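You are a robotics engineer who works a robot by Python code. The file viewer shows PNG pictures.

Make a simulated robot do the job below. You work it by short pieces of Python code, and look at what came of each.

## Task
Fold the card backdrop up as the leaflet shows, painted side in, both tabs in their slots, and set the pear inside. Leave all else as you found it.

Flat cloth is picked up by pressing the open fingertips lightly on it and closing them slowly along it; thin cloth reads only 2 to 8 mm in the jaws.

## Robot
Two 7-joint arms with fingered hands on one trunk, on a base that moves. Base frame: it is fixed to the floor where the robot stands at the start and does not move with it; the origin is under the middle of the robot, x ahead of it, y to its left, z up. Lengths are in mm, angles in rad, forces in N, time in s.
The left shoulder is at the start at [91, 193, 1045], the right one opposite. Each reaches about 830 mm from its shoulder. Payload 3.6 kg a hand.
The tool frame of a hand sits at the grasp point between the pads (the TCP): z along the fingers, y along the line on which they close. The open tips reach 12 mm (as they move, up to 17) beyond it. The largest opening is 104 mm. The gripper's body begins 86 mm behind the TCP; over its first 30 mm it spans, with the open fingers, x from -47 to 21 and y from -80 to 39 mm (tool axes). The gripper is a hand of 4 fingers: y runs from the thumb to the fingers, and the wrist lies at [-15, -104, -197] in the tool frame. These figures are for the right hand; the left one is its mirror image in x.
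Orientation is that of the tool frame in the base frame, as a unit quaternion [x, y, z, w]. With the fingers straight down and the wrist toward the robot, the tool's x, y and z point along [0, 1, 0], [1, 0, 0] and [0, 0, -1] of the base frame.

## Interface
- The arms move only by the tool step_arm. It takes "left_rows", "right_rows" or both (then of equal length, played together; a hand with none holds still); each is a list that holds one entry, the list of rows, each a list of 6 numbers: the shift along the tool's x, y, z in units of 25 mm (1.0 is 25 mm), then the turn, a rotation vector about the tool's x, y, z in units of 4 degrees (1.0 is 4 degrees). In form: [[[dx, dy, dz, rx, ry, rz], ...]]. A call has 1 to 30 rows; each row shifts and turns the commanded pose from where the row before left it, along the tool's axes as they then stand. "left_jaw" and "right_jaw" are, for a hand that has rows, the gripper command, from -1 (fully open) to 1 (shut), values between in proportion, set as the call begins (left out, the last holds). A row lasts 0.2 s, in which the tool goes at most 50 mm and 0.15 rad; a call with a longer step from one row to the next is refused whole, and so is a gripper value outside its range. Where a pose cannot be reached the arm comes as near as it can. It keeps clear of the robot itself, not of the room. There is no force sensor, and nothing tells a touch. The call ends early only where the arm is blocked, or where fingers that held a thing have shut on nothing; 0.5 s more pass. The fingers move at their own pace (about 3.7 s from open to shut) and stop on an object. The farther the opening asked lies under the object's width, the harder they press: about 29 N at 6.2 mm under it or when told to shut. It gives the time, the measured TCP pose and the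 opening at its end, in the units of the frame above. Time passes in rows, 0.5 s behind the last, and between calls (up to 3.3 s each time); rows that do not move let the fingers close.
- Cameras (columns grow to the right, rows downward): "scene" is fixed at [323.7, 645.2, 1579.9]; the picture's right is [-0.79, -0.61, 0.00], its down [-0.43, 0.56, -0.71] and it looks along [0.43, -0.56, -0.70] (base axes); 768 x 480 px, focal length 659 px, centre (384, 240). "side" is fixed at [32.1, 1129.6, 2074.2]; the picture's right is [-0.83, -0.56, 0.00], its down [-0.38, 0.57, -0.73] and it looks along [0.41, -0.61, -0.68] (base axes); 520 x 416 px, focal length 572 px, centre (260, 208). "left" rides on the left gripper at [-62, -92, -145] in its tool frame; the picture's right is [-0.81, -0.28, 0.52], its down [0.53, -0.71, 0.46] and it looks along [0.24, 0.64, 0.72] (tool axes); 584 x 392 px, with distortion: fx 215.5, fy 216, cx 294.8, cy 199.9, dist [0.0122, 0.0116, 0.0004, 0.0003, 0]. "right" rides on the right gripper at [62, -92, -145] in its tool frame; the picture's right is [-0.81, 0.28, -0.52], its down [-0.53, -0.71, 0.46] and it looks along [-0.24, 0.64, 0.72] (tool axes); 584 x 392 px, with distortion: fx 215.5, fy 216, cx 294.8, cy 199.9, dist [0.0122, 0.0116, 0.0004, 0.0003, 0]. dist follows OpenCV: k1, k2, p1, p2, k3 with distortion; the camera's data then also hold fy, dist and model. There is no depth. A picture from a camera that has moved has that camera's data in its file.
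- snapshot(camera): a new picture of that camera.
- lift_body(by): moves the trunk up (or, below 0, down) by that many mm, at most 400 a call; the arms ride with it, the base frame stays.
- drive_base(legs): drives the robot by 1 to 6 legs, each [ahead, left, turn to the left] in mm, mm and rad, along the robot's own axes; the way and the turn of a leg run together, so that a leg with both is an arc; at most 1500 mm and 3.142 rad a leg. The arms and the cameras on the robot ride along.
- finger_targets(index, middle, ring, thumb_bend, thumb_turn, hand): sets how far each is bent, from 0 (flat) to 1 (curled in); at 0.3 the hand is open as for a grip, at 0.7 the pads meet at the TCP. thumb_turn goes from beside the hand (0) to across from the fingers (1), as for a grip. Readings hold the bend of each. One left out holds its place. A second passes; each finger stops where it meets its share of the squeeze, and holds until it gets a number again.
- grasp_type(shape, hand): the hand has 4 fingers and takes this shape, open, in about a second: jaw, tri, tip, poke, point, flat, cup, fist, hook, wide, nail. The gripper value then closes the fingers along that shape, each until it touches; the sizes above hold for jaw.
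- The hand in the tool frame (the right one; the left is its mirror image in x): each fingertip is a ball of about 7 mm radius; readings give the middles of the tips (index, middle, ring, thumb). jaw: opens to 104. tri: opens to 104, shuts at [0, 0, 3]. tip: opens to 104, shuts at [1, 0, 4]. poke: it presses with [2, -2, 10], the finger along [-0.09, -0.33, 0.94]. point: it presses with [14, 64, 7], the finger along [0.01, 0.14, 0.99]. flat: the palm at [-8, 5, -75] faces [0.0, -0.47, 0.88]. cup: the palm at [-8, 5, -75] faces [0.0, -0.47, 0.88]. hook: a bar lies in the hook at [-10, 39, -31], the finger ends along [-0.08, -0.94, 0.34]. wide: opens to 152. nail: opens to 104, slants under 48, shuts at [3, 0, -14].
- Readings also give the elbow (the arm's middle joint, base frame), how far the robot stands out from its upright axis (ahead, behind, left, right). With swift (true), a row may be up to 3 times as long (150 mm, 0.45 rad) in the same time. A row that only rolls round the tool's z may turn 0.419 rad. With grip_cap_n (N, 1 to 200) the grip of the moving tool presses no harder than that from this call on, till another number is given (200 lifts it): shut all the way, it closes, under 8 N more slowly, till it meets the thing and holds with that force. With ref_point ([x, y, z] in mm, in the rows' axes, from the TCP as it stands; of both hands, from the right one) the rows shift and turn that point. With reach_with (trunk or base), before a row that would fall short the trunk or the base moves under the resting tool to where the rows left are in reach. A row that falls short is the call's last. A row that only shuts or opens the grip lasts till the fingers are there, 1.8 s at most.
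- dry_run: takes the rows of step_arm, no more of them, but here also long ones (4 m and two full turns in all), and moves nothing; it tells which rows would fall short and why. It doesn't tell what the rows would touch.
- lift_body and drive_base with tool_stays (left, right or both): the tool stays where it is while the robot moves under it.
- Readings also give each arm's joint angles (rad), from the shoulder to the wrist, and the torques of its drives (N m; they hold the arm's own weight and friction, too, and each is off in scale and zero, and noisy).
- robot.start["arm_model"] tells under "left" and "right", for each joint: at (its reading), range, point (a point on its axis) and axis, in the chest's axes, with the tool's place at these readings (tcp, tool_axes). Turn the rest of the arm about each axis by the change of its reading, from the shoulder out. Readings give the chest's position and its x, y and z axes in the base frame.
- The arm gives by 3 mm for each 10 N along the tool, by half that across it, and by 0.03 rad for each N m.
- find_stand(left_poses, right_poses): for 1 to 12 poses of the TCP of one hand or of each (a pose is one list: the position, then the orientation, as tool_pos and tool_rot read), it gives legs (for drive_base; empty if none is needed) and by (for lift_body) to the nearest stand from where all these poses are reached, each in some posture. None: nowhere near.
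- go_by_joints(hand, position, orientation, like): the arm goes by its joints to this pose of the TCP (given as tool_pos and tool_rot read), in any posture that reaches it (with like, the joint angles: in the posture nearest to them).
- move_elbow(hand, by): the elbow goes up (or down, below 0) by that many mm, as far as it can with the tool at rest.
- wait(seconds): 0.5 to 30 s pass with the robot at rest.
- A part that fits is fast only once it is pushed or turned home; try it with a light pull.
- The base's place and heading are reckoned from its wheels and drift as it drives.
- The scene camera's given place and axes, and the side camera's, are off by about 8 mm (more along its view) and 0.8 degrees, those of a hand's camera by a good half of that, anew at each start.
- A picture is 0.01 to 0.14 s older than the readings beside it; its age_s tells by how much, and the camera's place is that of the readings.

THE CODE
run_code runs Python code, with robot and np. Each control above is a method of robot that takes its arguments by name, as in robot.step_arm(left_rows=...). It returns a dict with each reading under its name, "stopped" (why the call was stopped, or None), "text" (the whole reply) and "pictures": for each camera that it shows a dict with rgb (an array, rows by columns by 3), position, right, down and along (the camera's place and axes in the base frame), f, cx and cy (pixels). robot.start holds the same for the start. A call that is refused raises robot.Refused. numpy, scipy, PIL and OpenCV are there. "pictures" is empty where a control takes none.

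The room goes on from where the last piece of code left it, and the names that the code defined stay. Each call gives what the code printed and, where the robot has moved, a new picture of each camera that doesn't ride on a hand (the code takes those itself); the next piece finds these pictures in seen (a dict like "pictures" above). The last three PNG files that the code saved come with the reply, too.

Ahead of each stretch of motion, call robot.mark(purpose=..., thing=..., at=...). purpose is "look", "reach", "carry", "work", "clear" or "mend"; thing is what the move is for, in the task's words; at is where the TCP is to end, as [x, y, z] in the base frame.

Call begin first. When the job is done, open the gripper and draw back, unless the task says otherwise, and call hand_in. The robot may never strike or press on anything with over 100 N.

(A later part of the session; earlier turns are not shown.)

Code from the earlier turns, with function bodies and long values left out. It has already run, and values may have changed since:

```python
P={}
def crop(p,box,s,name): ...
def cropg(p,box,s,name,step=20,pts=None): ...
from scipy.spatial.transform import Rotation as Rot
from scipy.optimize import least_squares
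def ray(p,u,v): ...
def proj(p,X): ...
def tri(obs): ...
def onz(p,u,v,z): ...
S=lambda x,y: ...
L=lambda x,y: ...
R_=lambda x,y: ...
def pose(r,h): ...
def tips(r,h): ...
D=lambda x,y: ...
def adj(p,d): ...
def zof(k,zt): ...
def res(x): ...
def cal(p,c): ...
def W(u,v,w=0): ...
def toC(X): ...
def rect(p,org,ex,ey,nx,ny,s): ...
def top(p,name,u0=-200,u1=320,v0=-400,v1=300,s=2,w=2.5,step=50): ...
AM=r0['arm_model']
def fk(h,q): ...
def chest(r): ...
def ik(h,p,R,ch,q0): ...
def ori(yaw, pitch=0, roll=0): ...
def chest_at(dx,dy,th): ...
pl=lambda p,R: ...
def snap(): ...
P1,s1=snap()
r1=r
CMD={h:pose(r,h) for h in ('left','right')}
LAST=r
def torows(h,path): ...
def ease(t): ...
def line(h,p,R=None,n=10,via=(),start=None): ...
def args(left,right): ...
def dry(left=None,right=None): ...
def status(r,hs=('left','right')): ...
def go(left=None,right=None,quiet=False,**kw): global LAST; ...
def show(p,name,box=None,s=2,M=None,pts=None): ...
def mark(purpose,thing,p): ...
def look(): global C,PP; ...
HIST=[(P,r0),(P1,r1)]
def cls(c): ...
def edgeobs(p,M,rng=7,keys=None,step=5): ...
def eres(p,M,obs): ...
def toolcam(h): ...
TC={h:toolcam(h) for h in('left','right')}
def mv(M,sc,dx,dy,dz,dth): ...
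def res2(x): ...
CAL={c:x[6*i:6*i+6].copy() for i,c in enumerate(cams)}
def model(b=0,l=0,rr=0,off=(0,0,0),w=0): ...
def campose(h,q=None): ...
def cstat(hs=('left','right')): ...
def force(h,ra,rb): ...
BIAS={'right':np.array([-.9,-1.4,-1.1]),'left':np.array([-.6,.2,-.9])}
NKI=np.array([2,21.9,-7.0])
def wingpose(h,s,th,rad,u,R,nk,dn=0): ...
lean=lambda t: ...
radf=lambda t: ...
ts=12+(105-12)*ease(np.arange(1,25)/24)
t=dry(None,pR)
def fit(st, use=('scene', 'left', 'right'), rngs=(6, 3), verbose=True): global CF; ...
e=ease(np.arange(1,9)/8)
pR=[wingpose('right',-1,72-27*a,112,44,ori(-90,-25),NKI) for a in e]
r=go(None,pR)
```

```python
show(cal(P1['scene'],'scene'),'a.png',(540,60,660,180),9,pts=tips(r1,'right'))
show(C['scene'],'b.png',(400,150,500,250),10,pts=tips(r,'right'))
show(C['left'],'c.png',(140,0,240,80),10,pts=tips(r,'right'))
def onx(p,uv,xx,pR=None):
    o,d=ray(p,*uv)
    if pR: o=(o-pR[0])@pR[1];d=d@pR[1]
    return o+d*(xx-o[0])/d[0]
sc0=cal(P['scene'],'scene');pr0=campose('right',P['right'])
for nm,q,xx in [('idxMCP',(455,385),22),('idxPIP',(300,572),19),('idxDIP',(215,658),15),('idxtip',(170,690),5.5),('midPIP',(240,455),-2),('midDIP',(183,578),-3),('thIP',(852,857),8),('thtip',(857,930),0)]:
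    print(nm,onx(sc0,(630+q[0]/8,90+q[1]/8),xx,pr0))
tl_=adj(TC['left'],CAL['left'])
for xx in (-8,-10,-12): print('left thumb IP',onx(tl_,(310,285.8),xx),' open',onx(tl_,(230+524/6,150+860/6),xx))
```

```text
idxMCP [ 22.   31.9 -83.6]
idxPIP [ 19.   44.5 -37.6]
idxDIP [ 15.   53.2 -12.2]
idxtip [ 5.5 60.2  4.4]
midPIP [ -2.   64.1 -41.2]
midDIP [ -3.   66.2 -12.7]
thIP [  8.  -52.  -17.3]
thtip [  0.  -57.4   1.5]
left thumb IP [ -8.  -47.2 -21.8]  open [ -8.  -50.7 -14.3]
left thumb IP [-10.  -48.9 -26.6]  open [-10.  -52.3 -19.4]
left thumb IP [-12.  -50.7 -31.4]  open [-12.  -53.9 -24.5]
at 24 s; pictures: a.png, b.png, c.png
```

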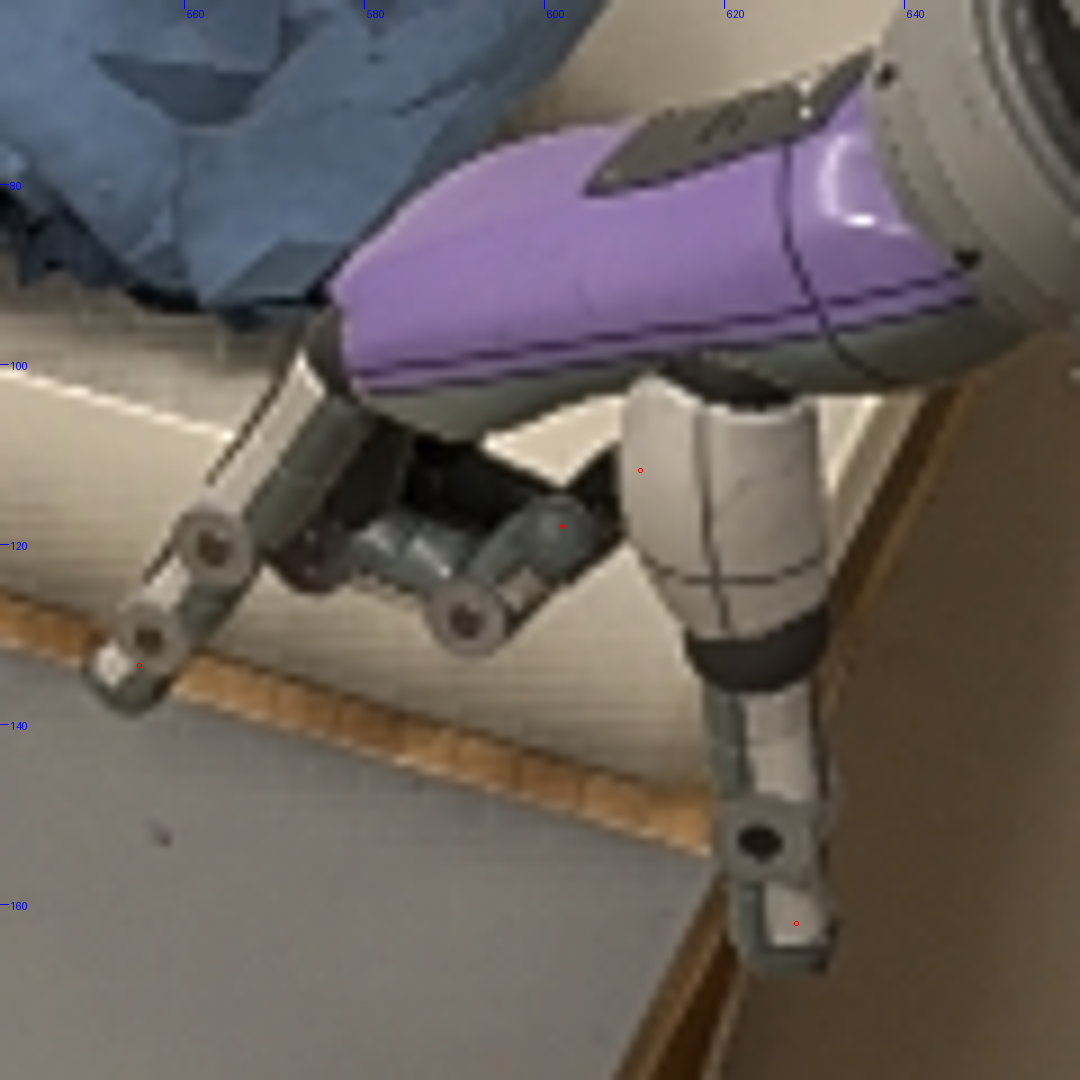

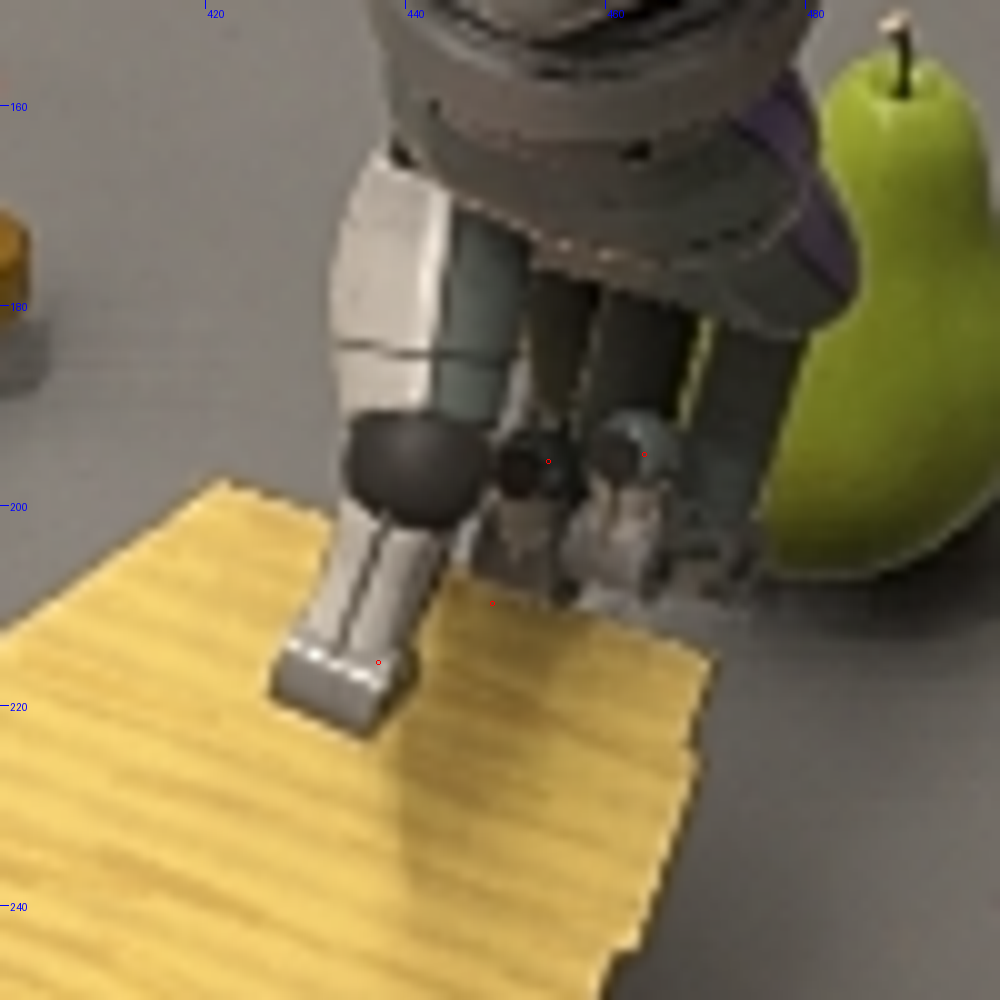

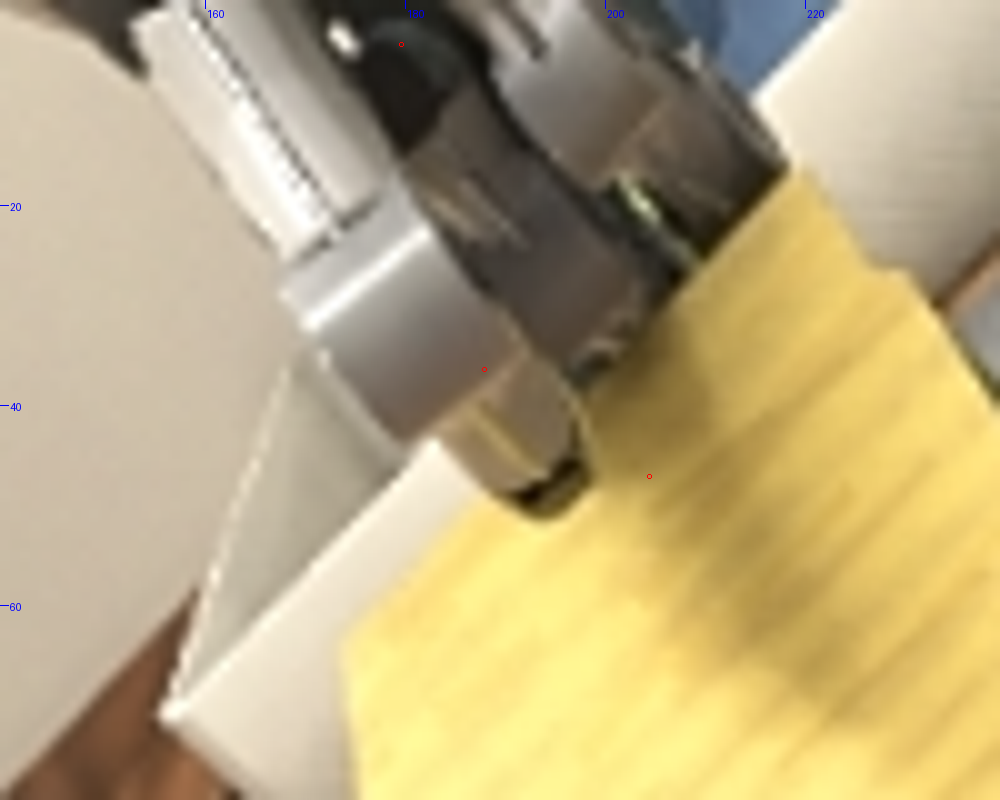

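```python
sc1=cal(P1['scene'],'scene');pr1=campose('right',P1['right'])
for nm,q,xx in [('idxPIP',(212,547),16),('idxDIP',(149,638),10),('idxtip',(125,675),0),('midPIP',(315,557),-2),('midDIP',(466,620),-2),('midtip',(557,530),-9),('thIP',(760,842),9),('thtip',(780,925),0)]:
    print(nm,onx(sc1,(540+q[0]/9,60+q[1]/9),xx,pr1))
ch=chest(LAST)
PIN=np.array([0,0,4.])
def pinch(h,b,roll,pitch=0,u0=30,w0=107,v=None,dr=0):
    s=1 if h=='left' else -1;a=np.radians(b);k=1+dr/np.hypot(u0,w0);R=ori(-90,0,roll)@Rot.from_euler('x',-pitch,degrees=True).as_matrix()
    return W(*(np.array([k*(u0*np.cos(a)-w0*np.sin(a)),s*89.7 if v is None else v,1.5+k*(u0*np.sin(a)+w0*np.cos(a))])-BIAS[h]))-R@PIN,R
for h,rolls in (('right',[0,20,30,35]),('right',[0,25,40,50]),('left',[0,28,50,65]),('left',[0,30,60,90])):
    q=np.array(LAST[h+'_joint angles'])
    for b,ro in zip((0,30,60,90),rolls):
        p,R=pinch(h,b,ro);q,e,m,pts=ik(h,p,R,ch,q);print(h,b,ro,toC(p),q.round(2).tolist(),round(e,1),round(m,2),'elbow',toC(pts[3]),'wr',toC(pts[5]))
```

```text
idxPIP [ 16.   44.4 -35.8]
idxDIP [ 10.   53.6 -10.7]
idxtip [-0.  59.9  5.2]
midPIP [ -2.   33.2 -29. ]
midDIP [ -2.    6.1 -28.1]
midtip [ -9.   -2.3 -45.3]
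thIP [  9.  -52.4 -16.6]
thtip [  0.  -57.4   3.1]
right 0 0 [ 30.9 -88.3 113.6] [2.66, -0.27, -2.12, 1.01, -1.2, 1.83, -0.67] 0.1 0.14 elbow [-177.4 -192.9  363.5] wr [ 15.9  16.  311. ]
right 30 20 [-28.  -88.3 114. ] [2.74, -0.09, -1.95, 1.66, -1.42, 1.77, -0.03] 0.0 0.23 elbow [-185.2 -244.5  395.1] wr [-109.4   16.1  294.4]
right 60 30 [-78.8 -88.3  85.5] [2.72, -0.11, -1.94, 1.95, -1.5, 1.76, 0.38] 0.0 0.24 elbow [-182.9 -236.6  389.9] wr [-190.3   16.1  249. ]
right 90 35 [-108.4  -88.3   35.9] [2.64, -0.21, -2.02, 2.06, -1.58, 1.74, 0.65] 0.1 0.19 elbow [-173.9 -207.7  362.5] wr [-233.7   16.1  189. ]
right 0 0 [ 30.9 -88.3 113.6] [2.66, -0.27, -2.12, 1.01, -1.2, 1.83, -0.67] 0.1 0.14 elbow [-177.4 -192.9  363.5] wr [ 15.9  16.  311. ]
right 30 25 [-28.3 -88.3 113.9] [2.74, -0.08, -1.94, 1.72, -1.48, 1.77, 0.07] 0.0 0.23 elbow [-185.2 -245.3  395.2] wr [-125.2   16.1  286.4]
right 60 40 [-79.3 -88.3  85.1] [2.72, -0.16, -1.97, 2.03, -1.59, 1.79, 0.58] 0.0 0.22 elbow [-183.9 -221.5  388.5] wr [-217.5   16.1  226.8]
right 90 50 [-109.2  -88.3   35.2] [2.63, -0.34, -2.11, 2.11, -1.68, 1.81, 0.96] 0.1 0.06 elbow [-179.2 -170.5  352.5] wr [-269.8   16.1  150.7]
left 0 0 [ 30.6  89.5 113.4] [1.74, 0.89, -0.67, 1.59, 1.77, -1.66, -0.77] 0.0 0.34 elbow [-174.8  322.2  173.6] wr [ 45.6 194.  310.6]
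left 30 28 [-28.8  89.5 113.6] [1.46, 1.34, -0.58, 2.26, 1.64, -1.1, -0.75] 0.0 0.25 elbow [-281.8  407.2  204.6] wr [-108.1  194.   294.8]
left 60 50 [-80.1  89.5  84.5] [1.2, 1.77, -0.76, 2.51, 1.23, -0.33, -0.71] 36.2 0.0 elbow [-366.   429.4  290.9] wr [-183.   215.5  223.1]
left 90 65 [-110.    89.5   34.1] [0.23, 1.89, -0.58, 2.51, -1.32, -0.69, 1.2] 50.8 0.0 elbow [-309.6  412.9  310.9] wr [-248.9  230.1   94.9]
left 0 0 [ 30.6  89.5 113.4] [1.74, 0.89, -0.67, 1.59, 1.77, -1.66, -0.77] 0.0 0.34 elbow [-174.8  322.2  173.6] wr [ 45.6 194.  310.6]
left 30 30 [-28.9  89.5 113.5] [1.47, 1.37, -0.6, 2.28, 1.63, -1.04, -0.75] 0.0 0.23 elbow [-288.4  410.7  210.9] wr [-114.4  194.   291.8]
left 60 60 [-80.5  89.5  83.9] [1.93, 1.76, -1.61, 2.51, 0.91, -0.22, -0.7] 49.6 0.0 elbow [-388.7  434.8  251.1] wr [-196.1  228.8  185.8]
left 90 90 [-110.4   89.5   32.4] [1.38, 1.54, -1.92, 2.51, 1.57, 0.95, -2.43] 8.4 0.0 elbow [-343.   427.2  210.7] wr [-304.   197.9   38.4]
at 24 s; pictures: none, as the robot has not moved
```

```python
def d6(h,p,R):
    m=AM[h];c,Rch=chest(LAST);Rt=np.array(m['tool_axes']).T
    w6=p+R@(Rt.T@(np.array(m['point'][5])-m['tcp']));sh=c+Rch@m['point'][1]
    return np.linalg.norm(w6-sh)
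m=AM['left'];print('w6 in tool',np.array(m['tool_axes'])@(np.array(m['point'][5])-m['tcp']),'shoulder',toC(ch[0]+ch[1]@m['point'][1]))
for q4 in(2.51,2.45,2.4):
    q=np.array(m['at']);q[3]=q4;pts=fk('left',q)[2];print(q4,np.linalg.norm(pts[5]-pts[1]))
for pi in(0,10,15,20):
    print('pitch',pi)
    for b in(30,45,60,75,90): print(b,[(ro,int(d6('left',*pinch('left',b,ro,pi)))) for ro in range(b-30,b+31,10)])
```

```text
w6 in tool [  15.  -104.4 -197.2] shoulder [-405.1  121.9  244.8]
2.51 242.89136991330676
2.45 259.2578933565755
2.4 272.72737030437855
pitch 0
30 [(0, 405), (10, 371), (20, 336), (30, 303), (40, 271), (50, 244), (60, 224)]
45 [(15, 326), (25, 292), (35, 259), (45, 231), (55, 208), (65, 195), (75, 193)]
60 [(30, 251), (40, 222), (50, 198), (60, 183), (70, 179), (80, 188), (90, 207)]
75 [(45, 195), (55, 179), (65, 175), (75, 183), (85, 202), (95, 228), (105, 259)]
90 [(60, 179), (70, 187), (80, 205), (90, 231), (100, 262), (110, 295), (120, 329)]
pitch 10
30 [(0, 409), (10, 379), (20, 349), (30, 320), (40, 293), (50, 271), (60, 254)]
45 [(15, 337), (25, 308), (35, 281), (45, 257), (55, 238), (65, 228), (75, 226)]
60 [(30, 272), (40, 247), (50, 228), (60, 216), (70, 213), (80, 219), (90, 234)]
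75 [(45, 225), (55, 212), (65, 209), (75, 215), (85, 229), (95, 250), (105, 275)]
90 [(60, 213), (70, 218), (80, 232), (90, 253), (100, 278), (110, 306), (120, 336)]
pitch 15
30 [(0, 412), (10, 384), (20, 357), (30, 330), (40, 306), (50, 286), (60, 271)]
45 [(15, 344), (25, 318), (35, 293), (45, 272), (55, 256), (65, 246), (75, 244)]
60 [(30, 284), (40, 262), (50, 245), (60, 235), (70, 232), (80, 237), (90, 249)]
75 [(45, 242), (55, 231), (65, 227), (75, 232), (85, 244), (95, 262), (105, 285)]
90 [(60, 232), (70, 236), (80, 248), (90, 265), (100, 288), (110, 313), (120, 340)]
pitch 20
30 [(0, 416), (10, 390), (20, 365), (30, 342), (40, 320), (50, 302), (60, 289)]
45 [(15, 352), (25, 328), (35, 306), (45, 288), (55, 273), (65, 265), (75, 263)]
60 [(30, 297), (40, 278), (50, 263), (60, 254), (70, 251), (80, 255), (90, 265)]
75 [(45, 260), (55, 250), (65, 247), (75, 250), (85, 260), (95, 276), (105, 295)]
90 [(60, 251), (70, 254), (80, 264), (90, 279), (100, 299), (110, 321), (120, 345)]
at 24 s; pictures: none, as the robot has not moved
```

```python
mark('work','card backdrop, wings',CMD['right'][0])
r=LAST=robot.lift_body(by=130,tool_stays='both');print(r['stopped'],r['chest position'],r['chest axes'],r['robot x, y, heading']);status(r)
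look();cstat();ch=chest(r)
fit([0,0,53,0,0,0])
for h,rolls,pi in (('right',[0,25,40,45],0),('right',[0,25,40,45],-10),('left',[-8,20,46,68],0),('left',[-8,20,46,68],8)):
    q=np.array(LAST[h+'_joint angles'])
    for b,ro in zip((0,30,60,90),rolls):
        p,R=pinch(h,b,ro,pi);q,e,m,pts=ik(h,p,R,ch,q);print(h,b,ro,toC(p),q.round(2).tolist(),round(e,1),round(m,2),'elbow',toC(pts[3]),'wr',toC(pts[5]))
```

```text
None [207.9, 2.0, 1177.0] [[0.8824, 0.0031, -0.4705], [-0.0034, 1.0, 0.0001], [0.4705, 0.0015, 0.8824]] [155.2, 5.0, 0.005]
left tcp [ 45.7 104.8  -4. ] err [ 0.7 -0.2  4. ] rot [-0.4  0.1 -0.1] gap 36.9 idx [44.2 79.1  9. ] thb [ 44.5 130.6  11.6] elb [-217.2  290.5  206.9]
    [-1.4, 25.6, -13.3] [-1.2, -26.0, -15.4] [1.248, 0.738, -0.712, 1.237, 1.562, -1.36, -1.253] [9.78, 3.8, 2.8, 1.45, -0.57, 0.37, -0.12]
right tcp [  41.4 -146.4   82.6] err [-1.5 -2.3 -1.6] rot [-0.1 -0.2 -0.2] gap 36.0 idx [  43.8 -175.7   83. ] thb [  43.1 -129.   107.4] elb [-175.  -331.1  368.9]
    [2.5, 26.3, -12.7] [1.7, -26.3, -15.2] [2.084, 0.187, -1.834, 1.218, -1.593, 1.501, -0.675] [18.6, 0.4, 5.7, -0.73, -0.13, 0.19, 0.04]
left cam tcp [ 45.7 104.3  -3.2] err [ 0.7 -0.7  4.8] idx [44.2 78.5  9.9] thb [ 44.5 130.1  12.4]
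right cam tcp [  42.4 -146.7   82.7] err [-0.5 -2.5 -1.5] idx [  44.8 -175.9   83.2] thb [  44.1 -129.2  107.5]
fit [0.16, 1.15, 51.16, 0.96, -1.15, 0.28] sd [0.16, 0.54, 0.22, 0.6, 0.57, 0.09] {'scene': {'floor': 100, 'back': 81, 'wingL': 11, 'wingR': 78}, 'left': {'floor': 101, 'back': 60, 'wingL': 42, 'wingR': 63}, 'right': {'floor': 22, 'back': 68, 'wingL': 0, 'wingR': 62}} 0.166
right 0 0 [ 30.9 -88.3 113.6] [2.18, -0.28, -2.07, 0.87, -1.51, 1.77, -0.64] 0.1 0.12 elbow [-175.9 -186.   389.5] wr [ 15.9  16.  311. ]
right 30 25 [-28.3 -88.3 113.9] [2.3, -0.13, -2.08, 1.63, -1.73, 1.69, 0.15] 0.0 0.27 elbow [-174.  -231.9  427.4] wr [-125.1   16.1  286.5]
right 60 40 [-79.3 -88.3  85.1] [2.25, -0.22, -2.19, 1.87, -1.88, 1.76, 0.65] 0.1 0.18 elbow [-174.1 -205.1  408.3] wr [-217.5   16.1  226.8]
right 90 45 [-108.9  -88.3   35.4] [2.06, -0.28, -2.28, 1.86, -2.02, 1.85, 0.84] 0.1 0.12 elbow [-174.9 -189.8  349.7] wr [-258.9   16.1  164.5]
right 0 0 [ 30.9 -89.  113.5] [2.18, -0.13, -1.95, 1.03, -1.52, 1.69, -0.6] 0.0 0.27 elbow [-169.5 -231.9  394.4] wr [ 16.  -20.5 326. ]
right 30 25 [-28.3 -89.  113.8] [2.24, 0.04, -1.97, 1.77, -1.87, 1.64, 0.14] 0.0 0.36 elbow [-172.2 -283.6  413.5] wr [-131.5  -20.4  300.1]
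right 60 40 [-79.3 -89.   85.1] [2.25, -0.09, -2.16, 2.02, -2.05, 1.68, 0.65] 0.0 0.31 elbow [-170.3 -247.   409. ] wr [-227.2  -20.4  238.3]
right 90 45 [-108.9  -89.    35.4] [2.07, -0.17, -2.28, 2.02, -2.2, 1.78, 0.84] 0.1 0.22 elbow [-169.3 -225.   353.6] wr [-269.5  -20.4  175.1]
left 0 -8 [ 31.2  89.5 113.4] [1.44, 0.75, -0.7, 1.33, 1.66, -1.61, -0.97] 0.0 0.39 elbow [-191.2  295.   247.5] wr [ 73.5 194.  306.5]
left 30 20 [-28.3  89.5 113.8] [1.02, 1.13, -0.54, 2.07, 1.48, -1.09, -0.89] 0.0 0.44 elbow [-292.3  386.   254.1] wr [-81.5 194.  304.2]
left 60 46 [-79.9  89.5  84.7] [0.13, 0.97, 0.03, 2.44, 0.91, -0.78, -1.03] 0.1 0.08 elbow [-423.2  387.5  194.5] wr [-211.2  194.   232.4]
left 90 68 [-110.1   89.5   33.9] [-0.22, 0.77, -0.04, 2.33, 0.57, -0.19, -1.38] 0.0 0.18 elbow [-517.7  359.4  179.3] wr [-287.2  194.1  121.7]
left 0 -8 [ 31.2  90.1 113.3] [1.38, 0.78, -0.64, 1.3, 1.76, -1.57, -1.04] 0.0 0.44 elbow [-201.7  302.7  238.9] wr [ 71.2 221.  290.2]
left 30 20 [-28.3  90.1 113.8] [0.88, 1.12, -0.4, 2.01, 1.65, -1.04, -1.08] 0.0 0.5 elbow [-307.6  388.3  243. ] wr [-75.9 221.  288.7]
left 60 46 [-79.9  90.1  84.6] [0.08, 0.94, 0.13, 2.35, 1.27, -0.73, -1.37] 0.1 0.17 elbow [-436.5  384.1  189.8] wr [-199.4  221.   220.9]
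left 90 68 [-110.1   90.1   33.9] [-0.19, 1.07, -0.15, 2.25, 0.96, 0.07, -1.58] 0.0 0.26 elbow [-461.   406.8  231.9] wr [-271.9  221.   115.5]
at 27 s; pictures: scene, side
```

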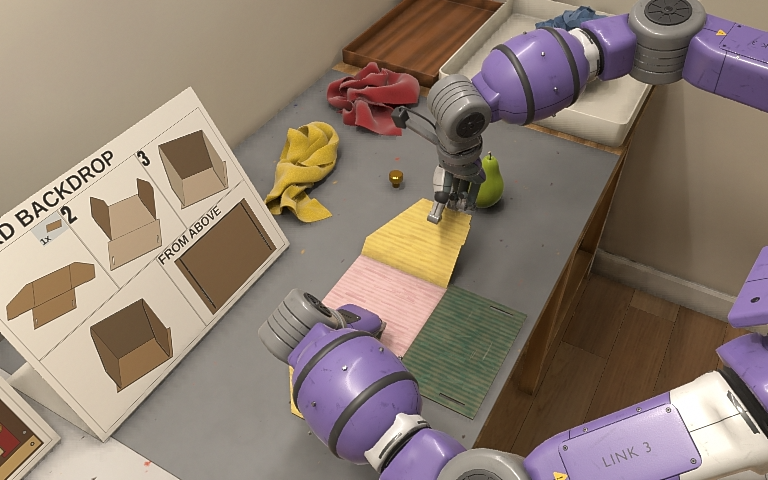

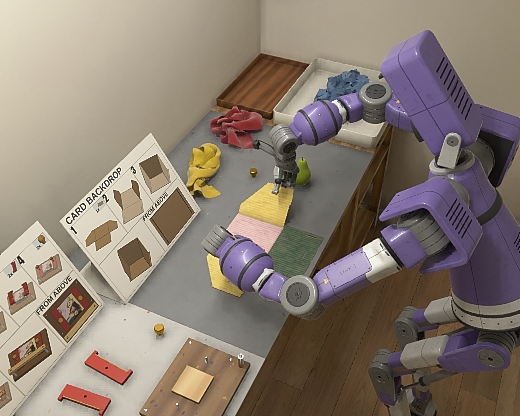

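```python
e=ease(np.arange(1,11)/10);NE=np.array([0,15.5,-18.3])
pR=[wingpose('right',-1,49.2+(81.5-49.2)*a,121+2.5*a,42-12*a,ori(-90,-25+17*a*a),NE) for a in e]
print(toC(pR[-1][0]),toC(pinch('right',0,0,-8)[0]))
t=dry(None,pR+[pinch('right',0,0,-6)])
if t.startswith('every row'):
    mark('work','card backdrop, right wing',pR[-1][0])
    r=go(None,pR);look();cstat(['right']);st=fit([0,0,82,1,-1.5,.3])
    show(CF['right'],'c.png',(200,130,400,350),5,M=model(*st[:3],off=st[3:]),pts=tips(r,'right'))
    if 76<st[2]<90:
        r=LAST=robot.grasp_type(shape='tip',hand='right');status(r,['right']);print(r['right_fingertips']);look()
        st=fit([0,0,66,1,-1.5,.3])
        show(CF['right'],'b.png',None,2,M=model(*st[:3],off=st[3:]),pts=tips(r,'right'))
```

```text
[ 30.9 -88.2 108.3] [ 30.9 -88.9 113.6]
every row is in reach
right fingertips at the last pose, as now bent (base frame): [[714.0, 19.0, 922.0], [700.0, 44.0, 959.0], [684.0, 43.0, 967.0], [706.0, 70.0, 930.0]]
right tcp [ 29.8 -88.9 107.8] err [-1.1 -0.7 -0.5] rot [ 0.2 -0.  -0.2] gap 36.3 idx [  31.3 -115.5  118.3] thb [ 31.6 -65.  126.6] elb [-170.3 -232.   369.8]
    [1.6, 24.9, -14.2] [1.7, -26.3, -15.2] [2.084, -0.131, -1.824, 1.004, -1.691, 1.789, -0.597] [17.1, 0.12, 4.96, -0.98, -0.37, 0.24, -0.03]
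right cam tcp [ 30.9 -89.9 107.5] err [ 0.  -1.8 -0.8] idx [  32.4 -116.6  118. ] thb [ 32.7 -66.  126.2]
fit [0.01, 2.42, 81.59, 1.35, -1.65, 0.37] sd [0.16, 0.63, 0.2, 0.62, 0.59, 0.1] {'scene': {'floor': 92, 'back': 77, 'wingL': 11, 'wingR': 77}, 'left': {'floor': 104, 'back': 60, 'wingL': 43, 'wingR': 58}, 'right': {'floor': 22, 'back': 71, 'wingL': 0, 'wingR': 70}} 0.185
right tcp [ 29.7 -88.9 107.7] err [-1.2 -0.8 -0.6] rot [ 0.2 -0.  -0.2] gap 94.0 idx [  29.9 -146.1   97. ] thb [ 30.3 -31.3 114. ] elb [-170.3 -232.   369.8]
    [0.4, 58.1, 2.5] [0.4, -58.0, 1.9] [2.086, -0.129, -1.824, 1.005, -1.689, 1.787, -0.595] [17.8, 0.62, 4.79, -0.93, -0.38, 0.3, -0.04]
[[0.4, 58.1, 2.5], [-9.2, -3.7, -47.5], [-24.6, -7.2, -54.9], [0.4, -58.0, 1.9]]
fit [0.03, 1.38, 69.67, 1.29, -1.03, 0.35] sd [0.16, 0.56, 0.26, 0.62, 0.59, 0.1] {'scene': {'floor': 92, 'back': 77, 'wingL': 11, 'wingR': 71}, 'left': {'floor': 101, 'back': 58, 'wingL': 42, 'wingR': 62}, 'right': {'floor': 18, 'back': 64, 'wingL': 0, 'wingR': 79}} 0.162
at 30 s; pictures: scene, side, c.png, b.png
```

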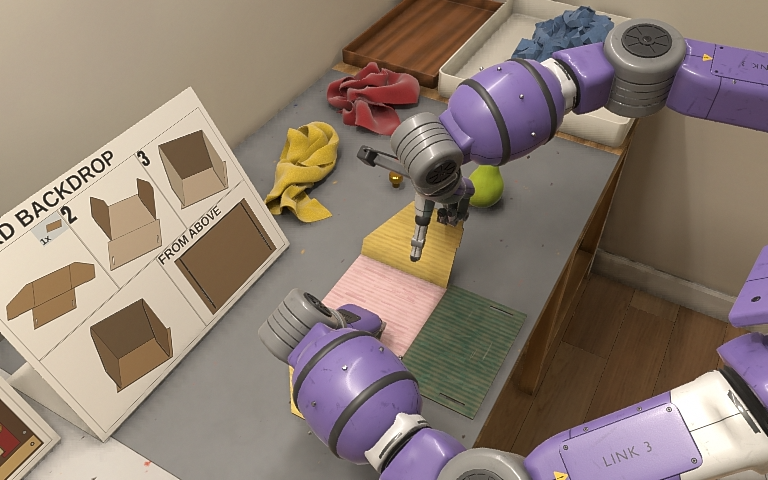

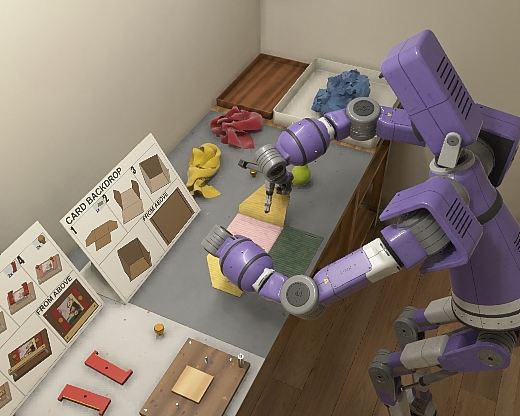

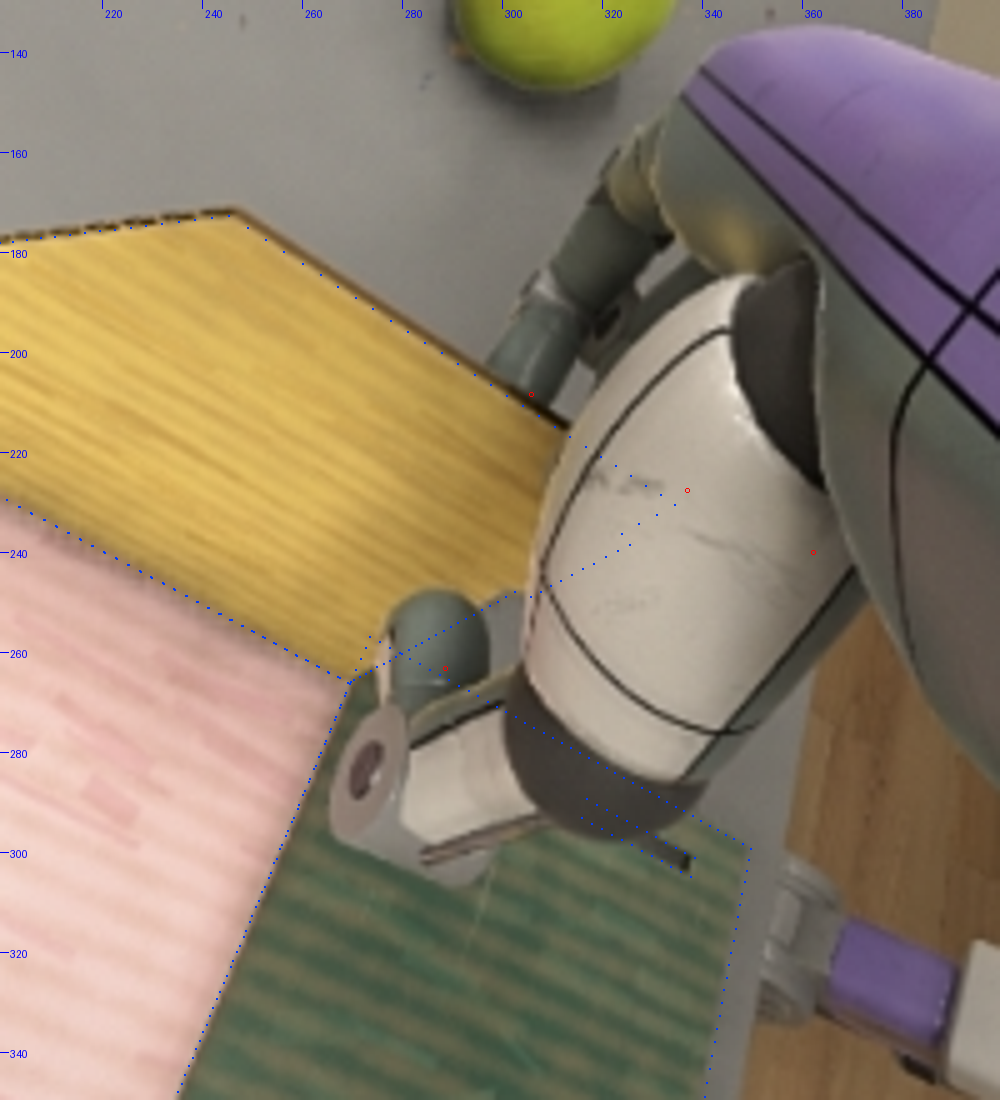

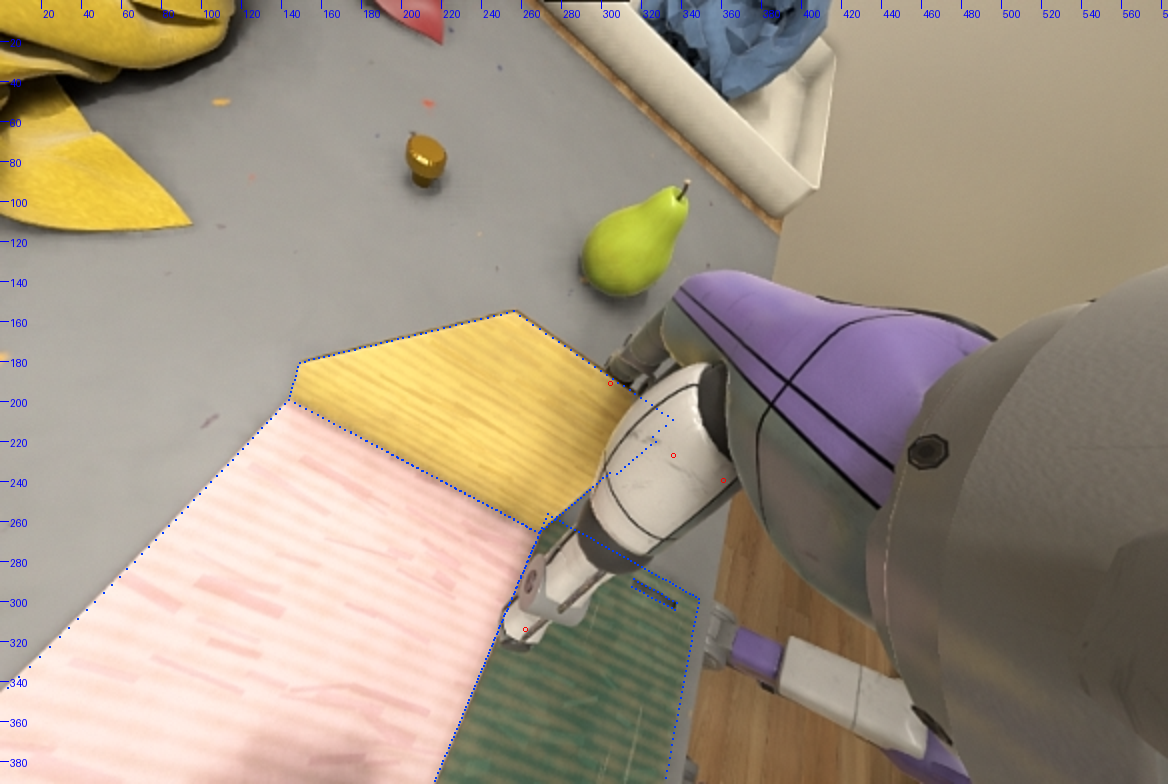

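```python
tgt=pinch('right',0,0,-6,u0=31,w0=106,v=-91)
pR=line('right',*tgt,8);pR+= [pR[-1]]*9
mark('work','card backdrop, right wing',tgt[0])
r=go(None,pR,right_jaw=1,grip_cap_n=15);look();cstat(['right']);print(r['right_bend'])
st=fit([0,0,90,1,-1.5,.3])
show(CF['right'],'c.png',(200,130,400,350),5,M=model(*st[:3],off=st[3:]),pts=tips(r,'right'))
show(CF['scene'],'b.png',(340,130,540,320),5,M=model(*st[:3],off=st[3:]),pts=tips(r,'right'))
```

```text
right tcp [ 31.3 -92.6 113. ] err [-0.6 -2.6  0.4] rot [-0.1  0.2 -0.3] gap 25.9 idx [  32.2 -120.   105.4] thb [ 31.9 -87.8 115.2] elb [-166.4 -227.1  364.4]
    [1.1, 28.0, 4.7] [0.6, -5.0, -1.7] [2.056, -0.148, -1.777, 0.969, -1.763, 1.85, -0.62] [17.49, 0.47, 4.71, -0.67, -0.37, 0.27, -0.05]
right cam tcp [ 31.1 -91.7 112.5] err [-0.8 -1.7 -0.1] idx [  32.1 -119.1  104.9] thb [ 31.7 -86.9 114.7]
[0.52, 0.99, 1.0, 0.65, 1.0]
fit [-0.16, 1.58, 82.3, 0.93, -0.86, 0.32] sd [0.17, 0.56, 0.21, 0.61, 0.59, 0.1] {'scene': {'floor': 95, 'back': 78, 'wingL': 11, 'wingR': 75}, 'left': {'floor': 103, 'back': 61, 'wingL': 42, 'wingR': 60}, 'right': {'floor': 35, 'back': 55, 'wingL': 0, 'wingR': 76}} 0.193
at 34 s; pictures: scene, side, c.png, b.png
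```

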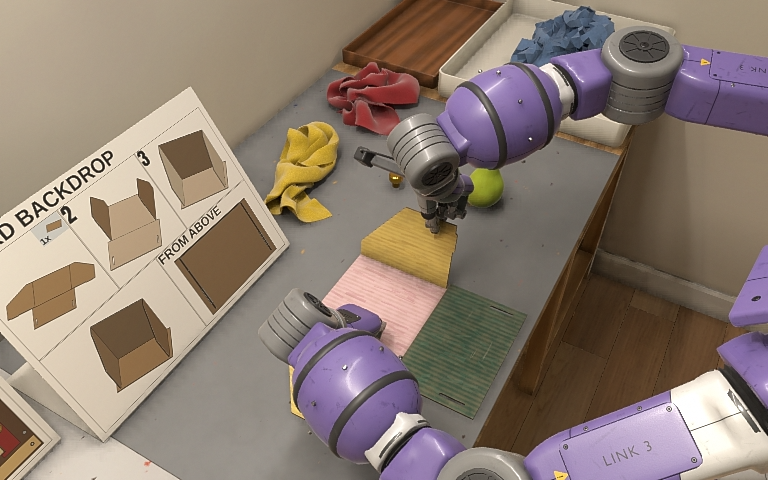

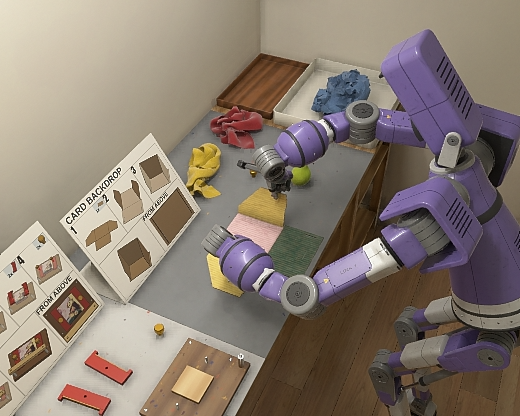

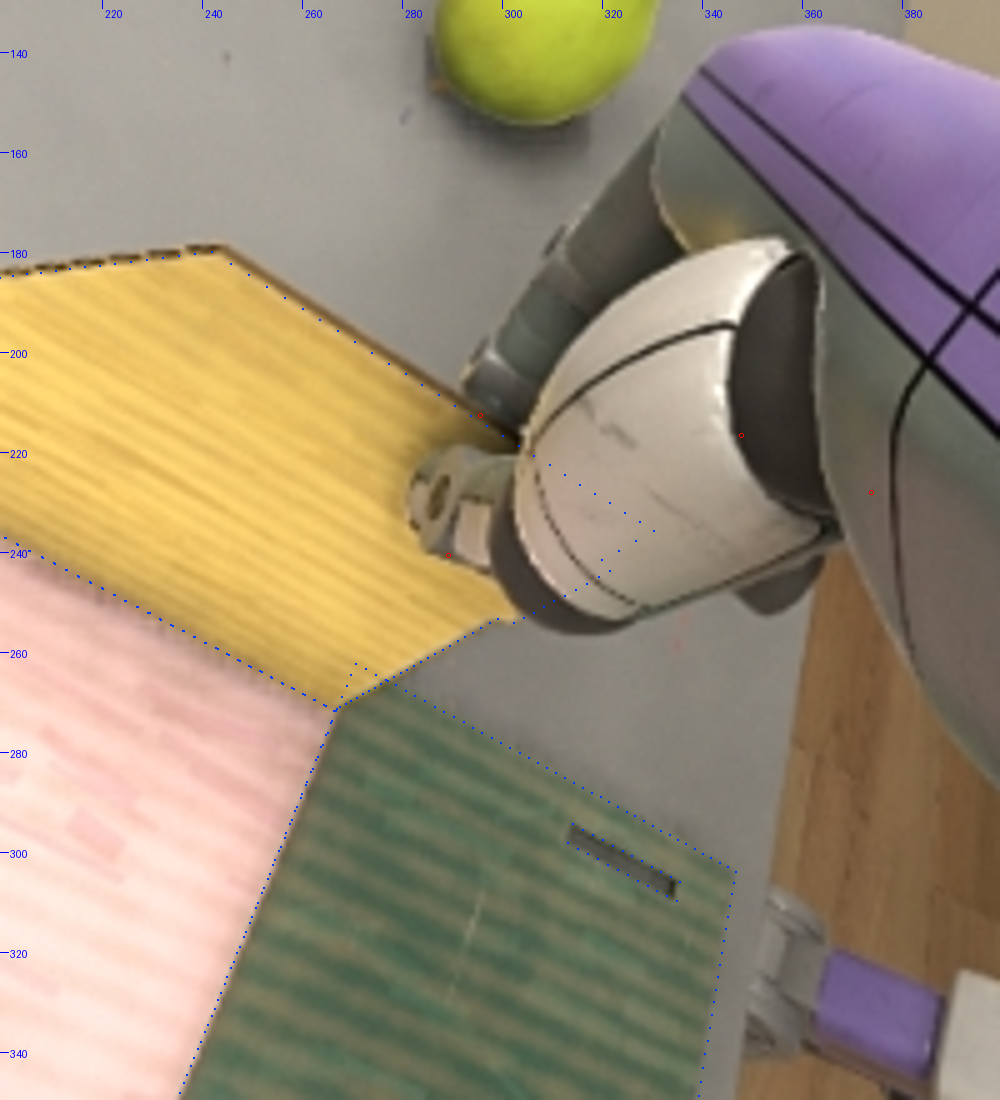

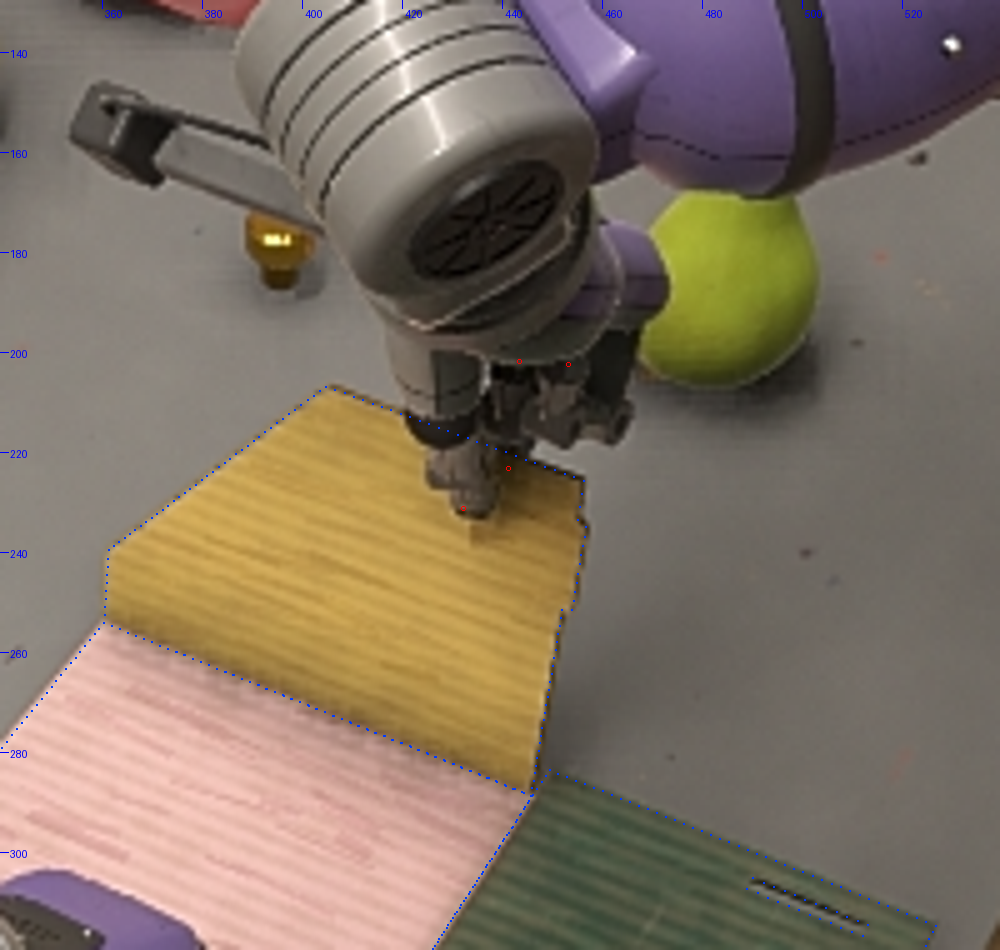

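```python
r=LAST=robot.wait(seconds=0.5);status(r,['right']);look();cstat(['right']);print(r['t'],r['right_bend'],r['right_fingertips'])
st=fit([0,0,86,1,-1.5,.3])
show(CF['right'],'c.png',(200,130,400,350),5,M=model(*st[:3],off=st[3:]),pts=tips(r,'right'))
```

```text
right tcp [ 32.1 -92.5 112.8] err [ 0.2 -2.5  0.2] rot [-0.1  0.  -0.2] gap 13.0 idx [  33.4 -112.5  107.7] thb [  33.4 -100.8  112.1] elb [-167.  -226.1  363.9]
    [1.4, 20.4, 3.0] [1.3, 8.3, -0.2] [2.058, -0.148, -1.777, 0.969, -1.763, 1.85, -0.62] [16.35, -1.21, 4.41, -0.29, 0.0, 0.17, -0.15]
right cam tcp [ 32.3 -92.1 113.3] err [ 0.4 -2.1  0.8] idx [  33.6 -112.1  108.3] thb [  33.6 -100.4  112.7]
34.7 [0.61, 1.0, 1.0, 0.7, 1.0] [[1.4, 20.4, 3.0], [-9.2, -1.5, -58.3], [-25.3, -4.1, -65.0], [1.3, 8.3, -0.2]]
fit [0.02, 1.27, 82.07, 1.45, -1.04, 0.33] sd [0.16, 0.57, 0.21, 0.61, 0.58, 0.1] {'scene': {'floor': 93, 'back': 79, 'wingL': 11, 'wingR': 75}, 'left': {'floor': 100, 'back': 58, 'wingL': 43, 'wingR': 59}, 'right': {'floor': 29, 'back': 61, 'wingL': 0, 'wingR': 75}} 0.182
at 35 s; pictures: scene, side, c.png
```

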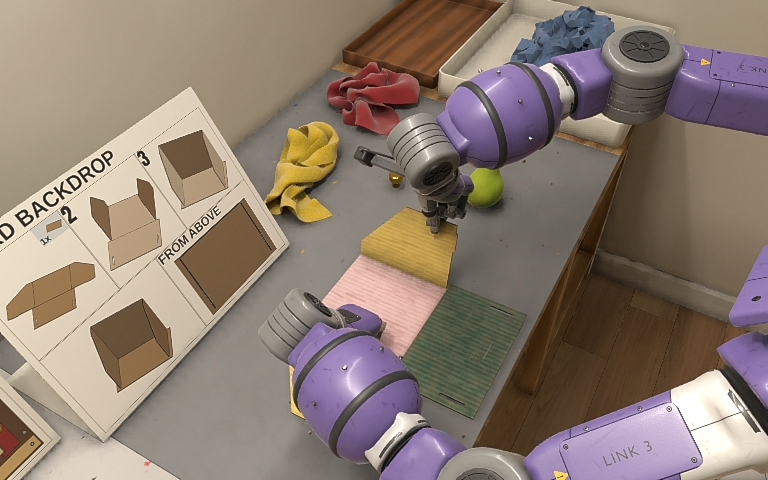

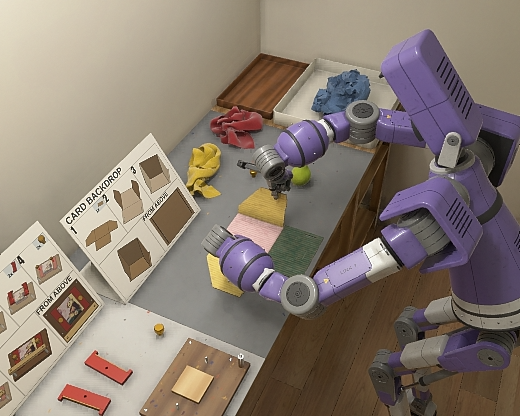

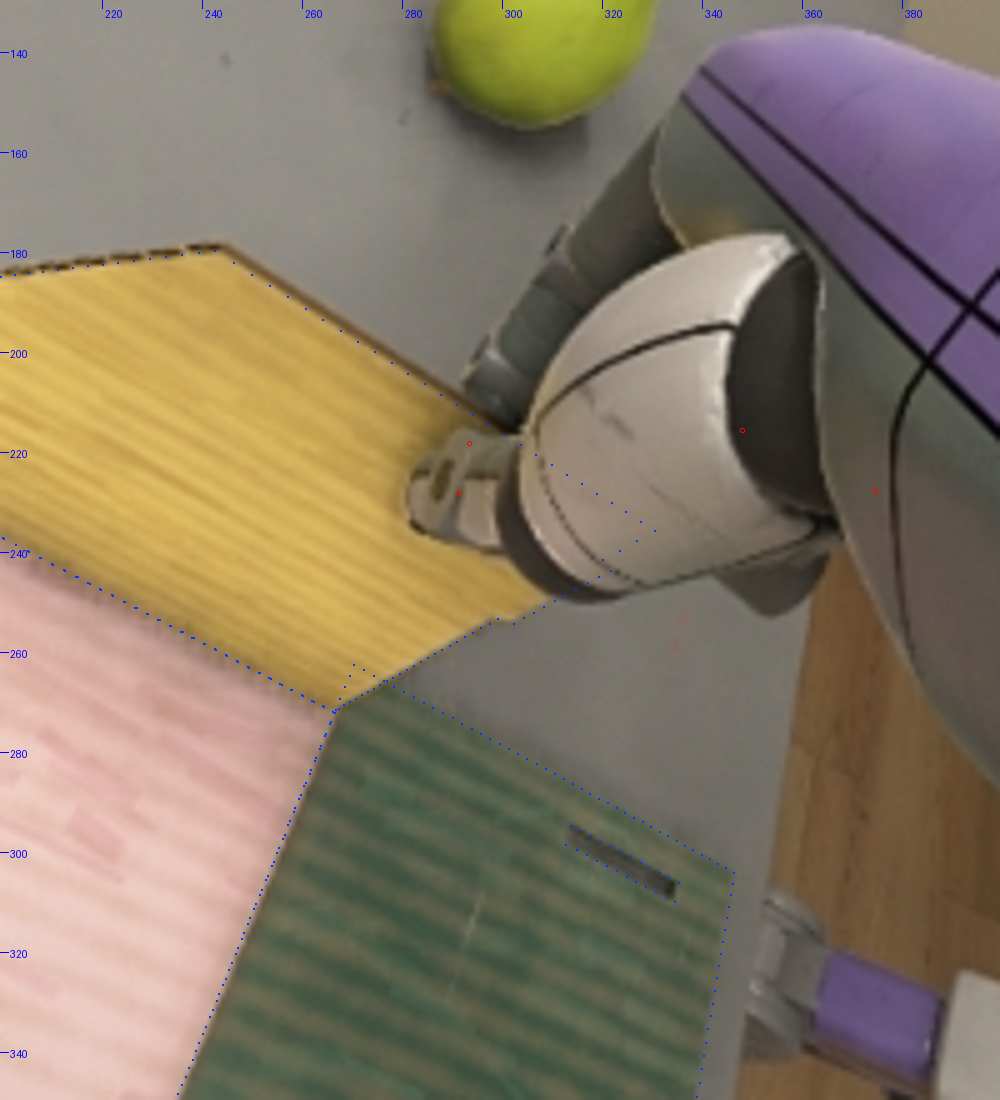

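```python
PINS={'right':np.array([1.3,14.4,1.4]),'left':np.array([0,0,4.])}
def pinch(h,b,roll,pitch=0,u0=33,w0=110,v=None,dr=0,du=0,dw=0):
    s=1 if h=='left' else -1;a=np.radians(b);k=1+dr/np.hypot(u0,w0);R=ori(-90,0,roll)@Rot.from_euler('x',-pitch,degrees=True).as_matrix()
    return W(*(np.array([du+k*(u0*np.cos(a)-w0*np.sin(a)),s*89.7 if v is None else v,dw+1.5+k*(u0*np.sin(a)+w0*np.cos(a))])-BIAS[h]))-R@PINS[h],R
NKT=np.array([-1.3,-20.6,-7.8])
pR=line('right',*pinch('right',0,0,-4,v=-91),5);pR+=line('right',*pinch('right',0,0,-4,v=-91,dw=-5),4,start=pR[-1])
tl=wingpose('left',1,0,132,33,ori(-90,7),NKT,dn=1.3)
pL=[CMD['left']]*6+line('left',*tl,14,via=[W(45,108,25),tl[0]+[0,0,30]])
print(toC(tl[0]))
t=dry(pL,pR)
if t.startswith('every row'):
    mark('reach','card backdrop, left wing',tl[0])
    r=go(pL,pR);look();cstat();print(force('right',HIST[10][1],r))
    st=fit([0,0,90,1,-1,.3])
    show(CF['right'],'c.png',None,2,M=model(*st[:3],off=st[3:]),pts=tips(r,'right'))
    show(CF['left'],'b.png',(200,130,400,330),5,M=model(*st[:3],off=st[3:]),pts=tips(r,'left'))
```

```text
[ 34.9 199.6  -4.6]
every row is in reach
left fingertips at the last pose, as now bent (base frame): [[672.0, 310.0, 812.0], [678.0, 345.0, 841.0], [693.0, 351.0, 848.0], [665.0, 361.0, 806.0]]
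right fingertips at the last pose, as now bent (base frame): [[712.0, 40.0, 904.0], [700.0, 56.0, 966.0], [684.0, 55.0, 973.0], [711.0, 51.0, 908.0]]
left tcp [ 34.6 200.9  -4.6] err [-0.3  1.3  0. ] rot [ 0.1 -0.3 -0.2] gap 36.5 idx [ 32.2 177.4  12.2] thb [ 33.4 228.6   7.5] elb [-235.4  322.8  216.3]
    [-2.2, 25.4, -13.9] [-1.2, -26.0, -15.4] [1.175, 0.845, -0.569, 1.035, 1.751, -1.468, -1.576] [10.29, 6.8, 4.51, 2.2, 0.33, -0.02, -0.07]
right tcp [ 31.2 -77.2 112.2] err [-1.4 -1.9  2.2] rot [-0.3 -0.  -0.2] gap 7.3 idx [ 31.2 -97.4 108.1] thb [ 32.5 -85.5 111.8] elb [-170.3 -201.3  355.9]
    [0.1, 20.4, 2.8] [1.3, 8.3, -0.2] [2.035, -0.229, -1.758, 0.869, -1.815, 1.89, -0.648] [13.06, -0.58, 3.64, -0.24, 0.18, -0.58, -0.08]
left cam tcp [ 34.6 198.3  -3.2] err [-0.3 -1.3  1.4] idx [ 32.2 174.7  13.6] thb [ 33.4 225.9   8.9]
right cam tcp [ 32.4 -76.6 112.4] err [-0.2 -1.3  2.4] idx [ 32.5 -96.8 108.3] thb [ 33.7 -84.9 112.1]
[-0.  -1.   8.5]
fit [-0.11, 5.04, 89.89, 0.66, -1.39, 0.28] sd [0.16, 1.26, 0.19, 0.64, 0.6, 0.1] {'scene': {'floor': 109, 'back': 105, 'wingL': 58, 'wingR': 79}, 'left': {'floor': 123, 'back': 63, 'wingL': 30, 'wingR': 69}, 'right': {'floor': 35, 'back': 57, 'wingL': 0, 'wingR': 74}} 0.187
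at 39 s; pictures: scene, side, c.png, b.png
```

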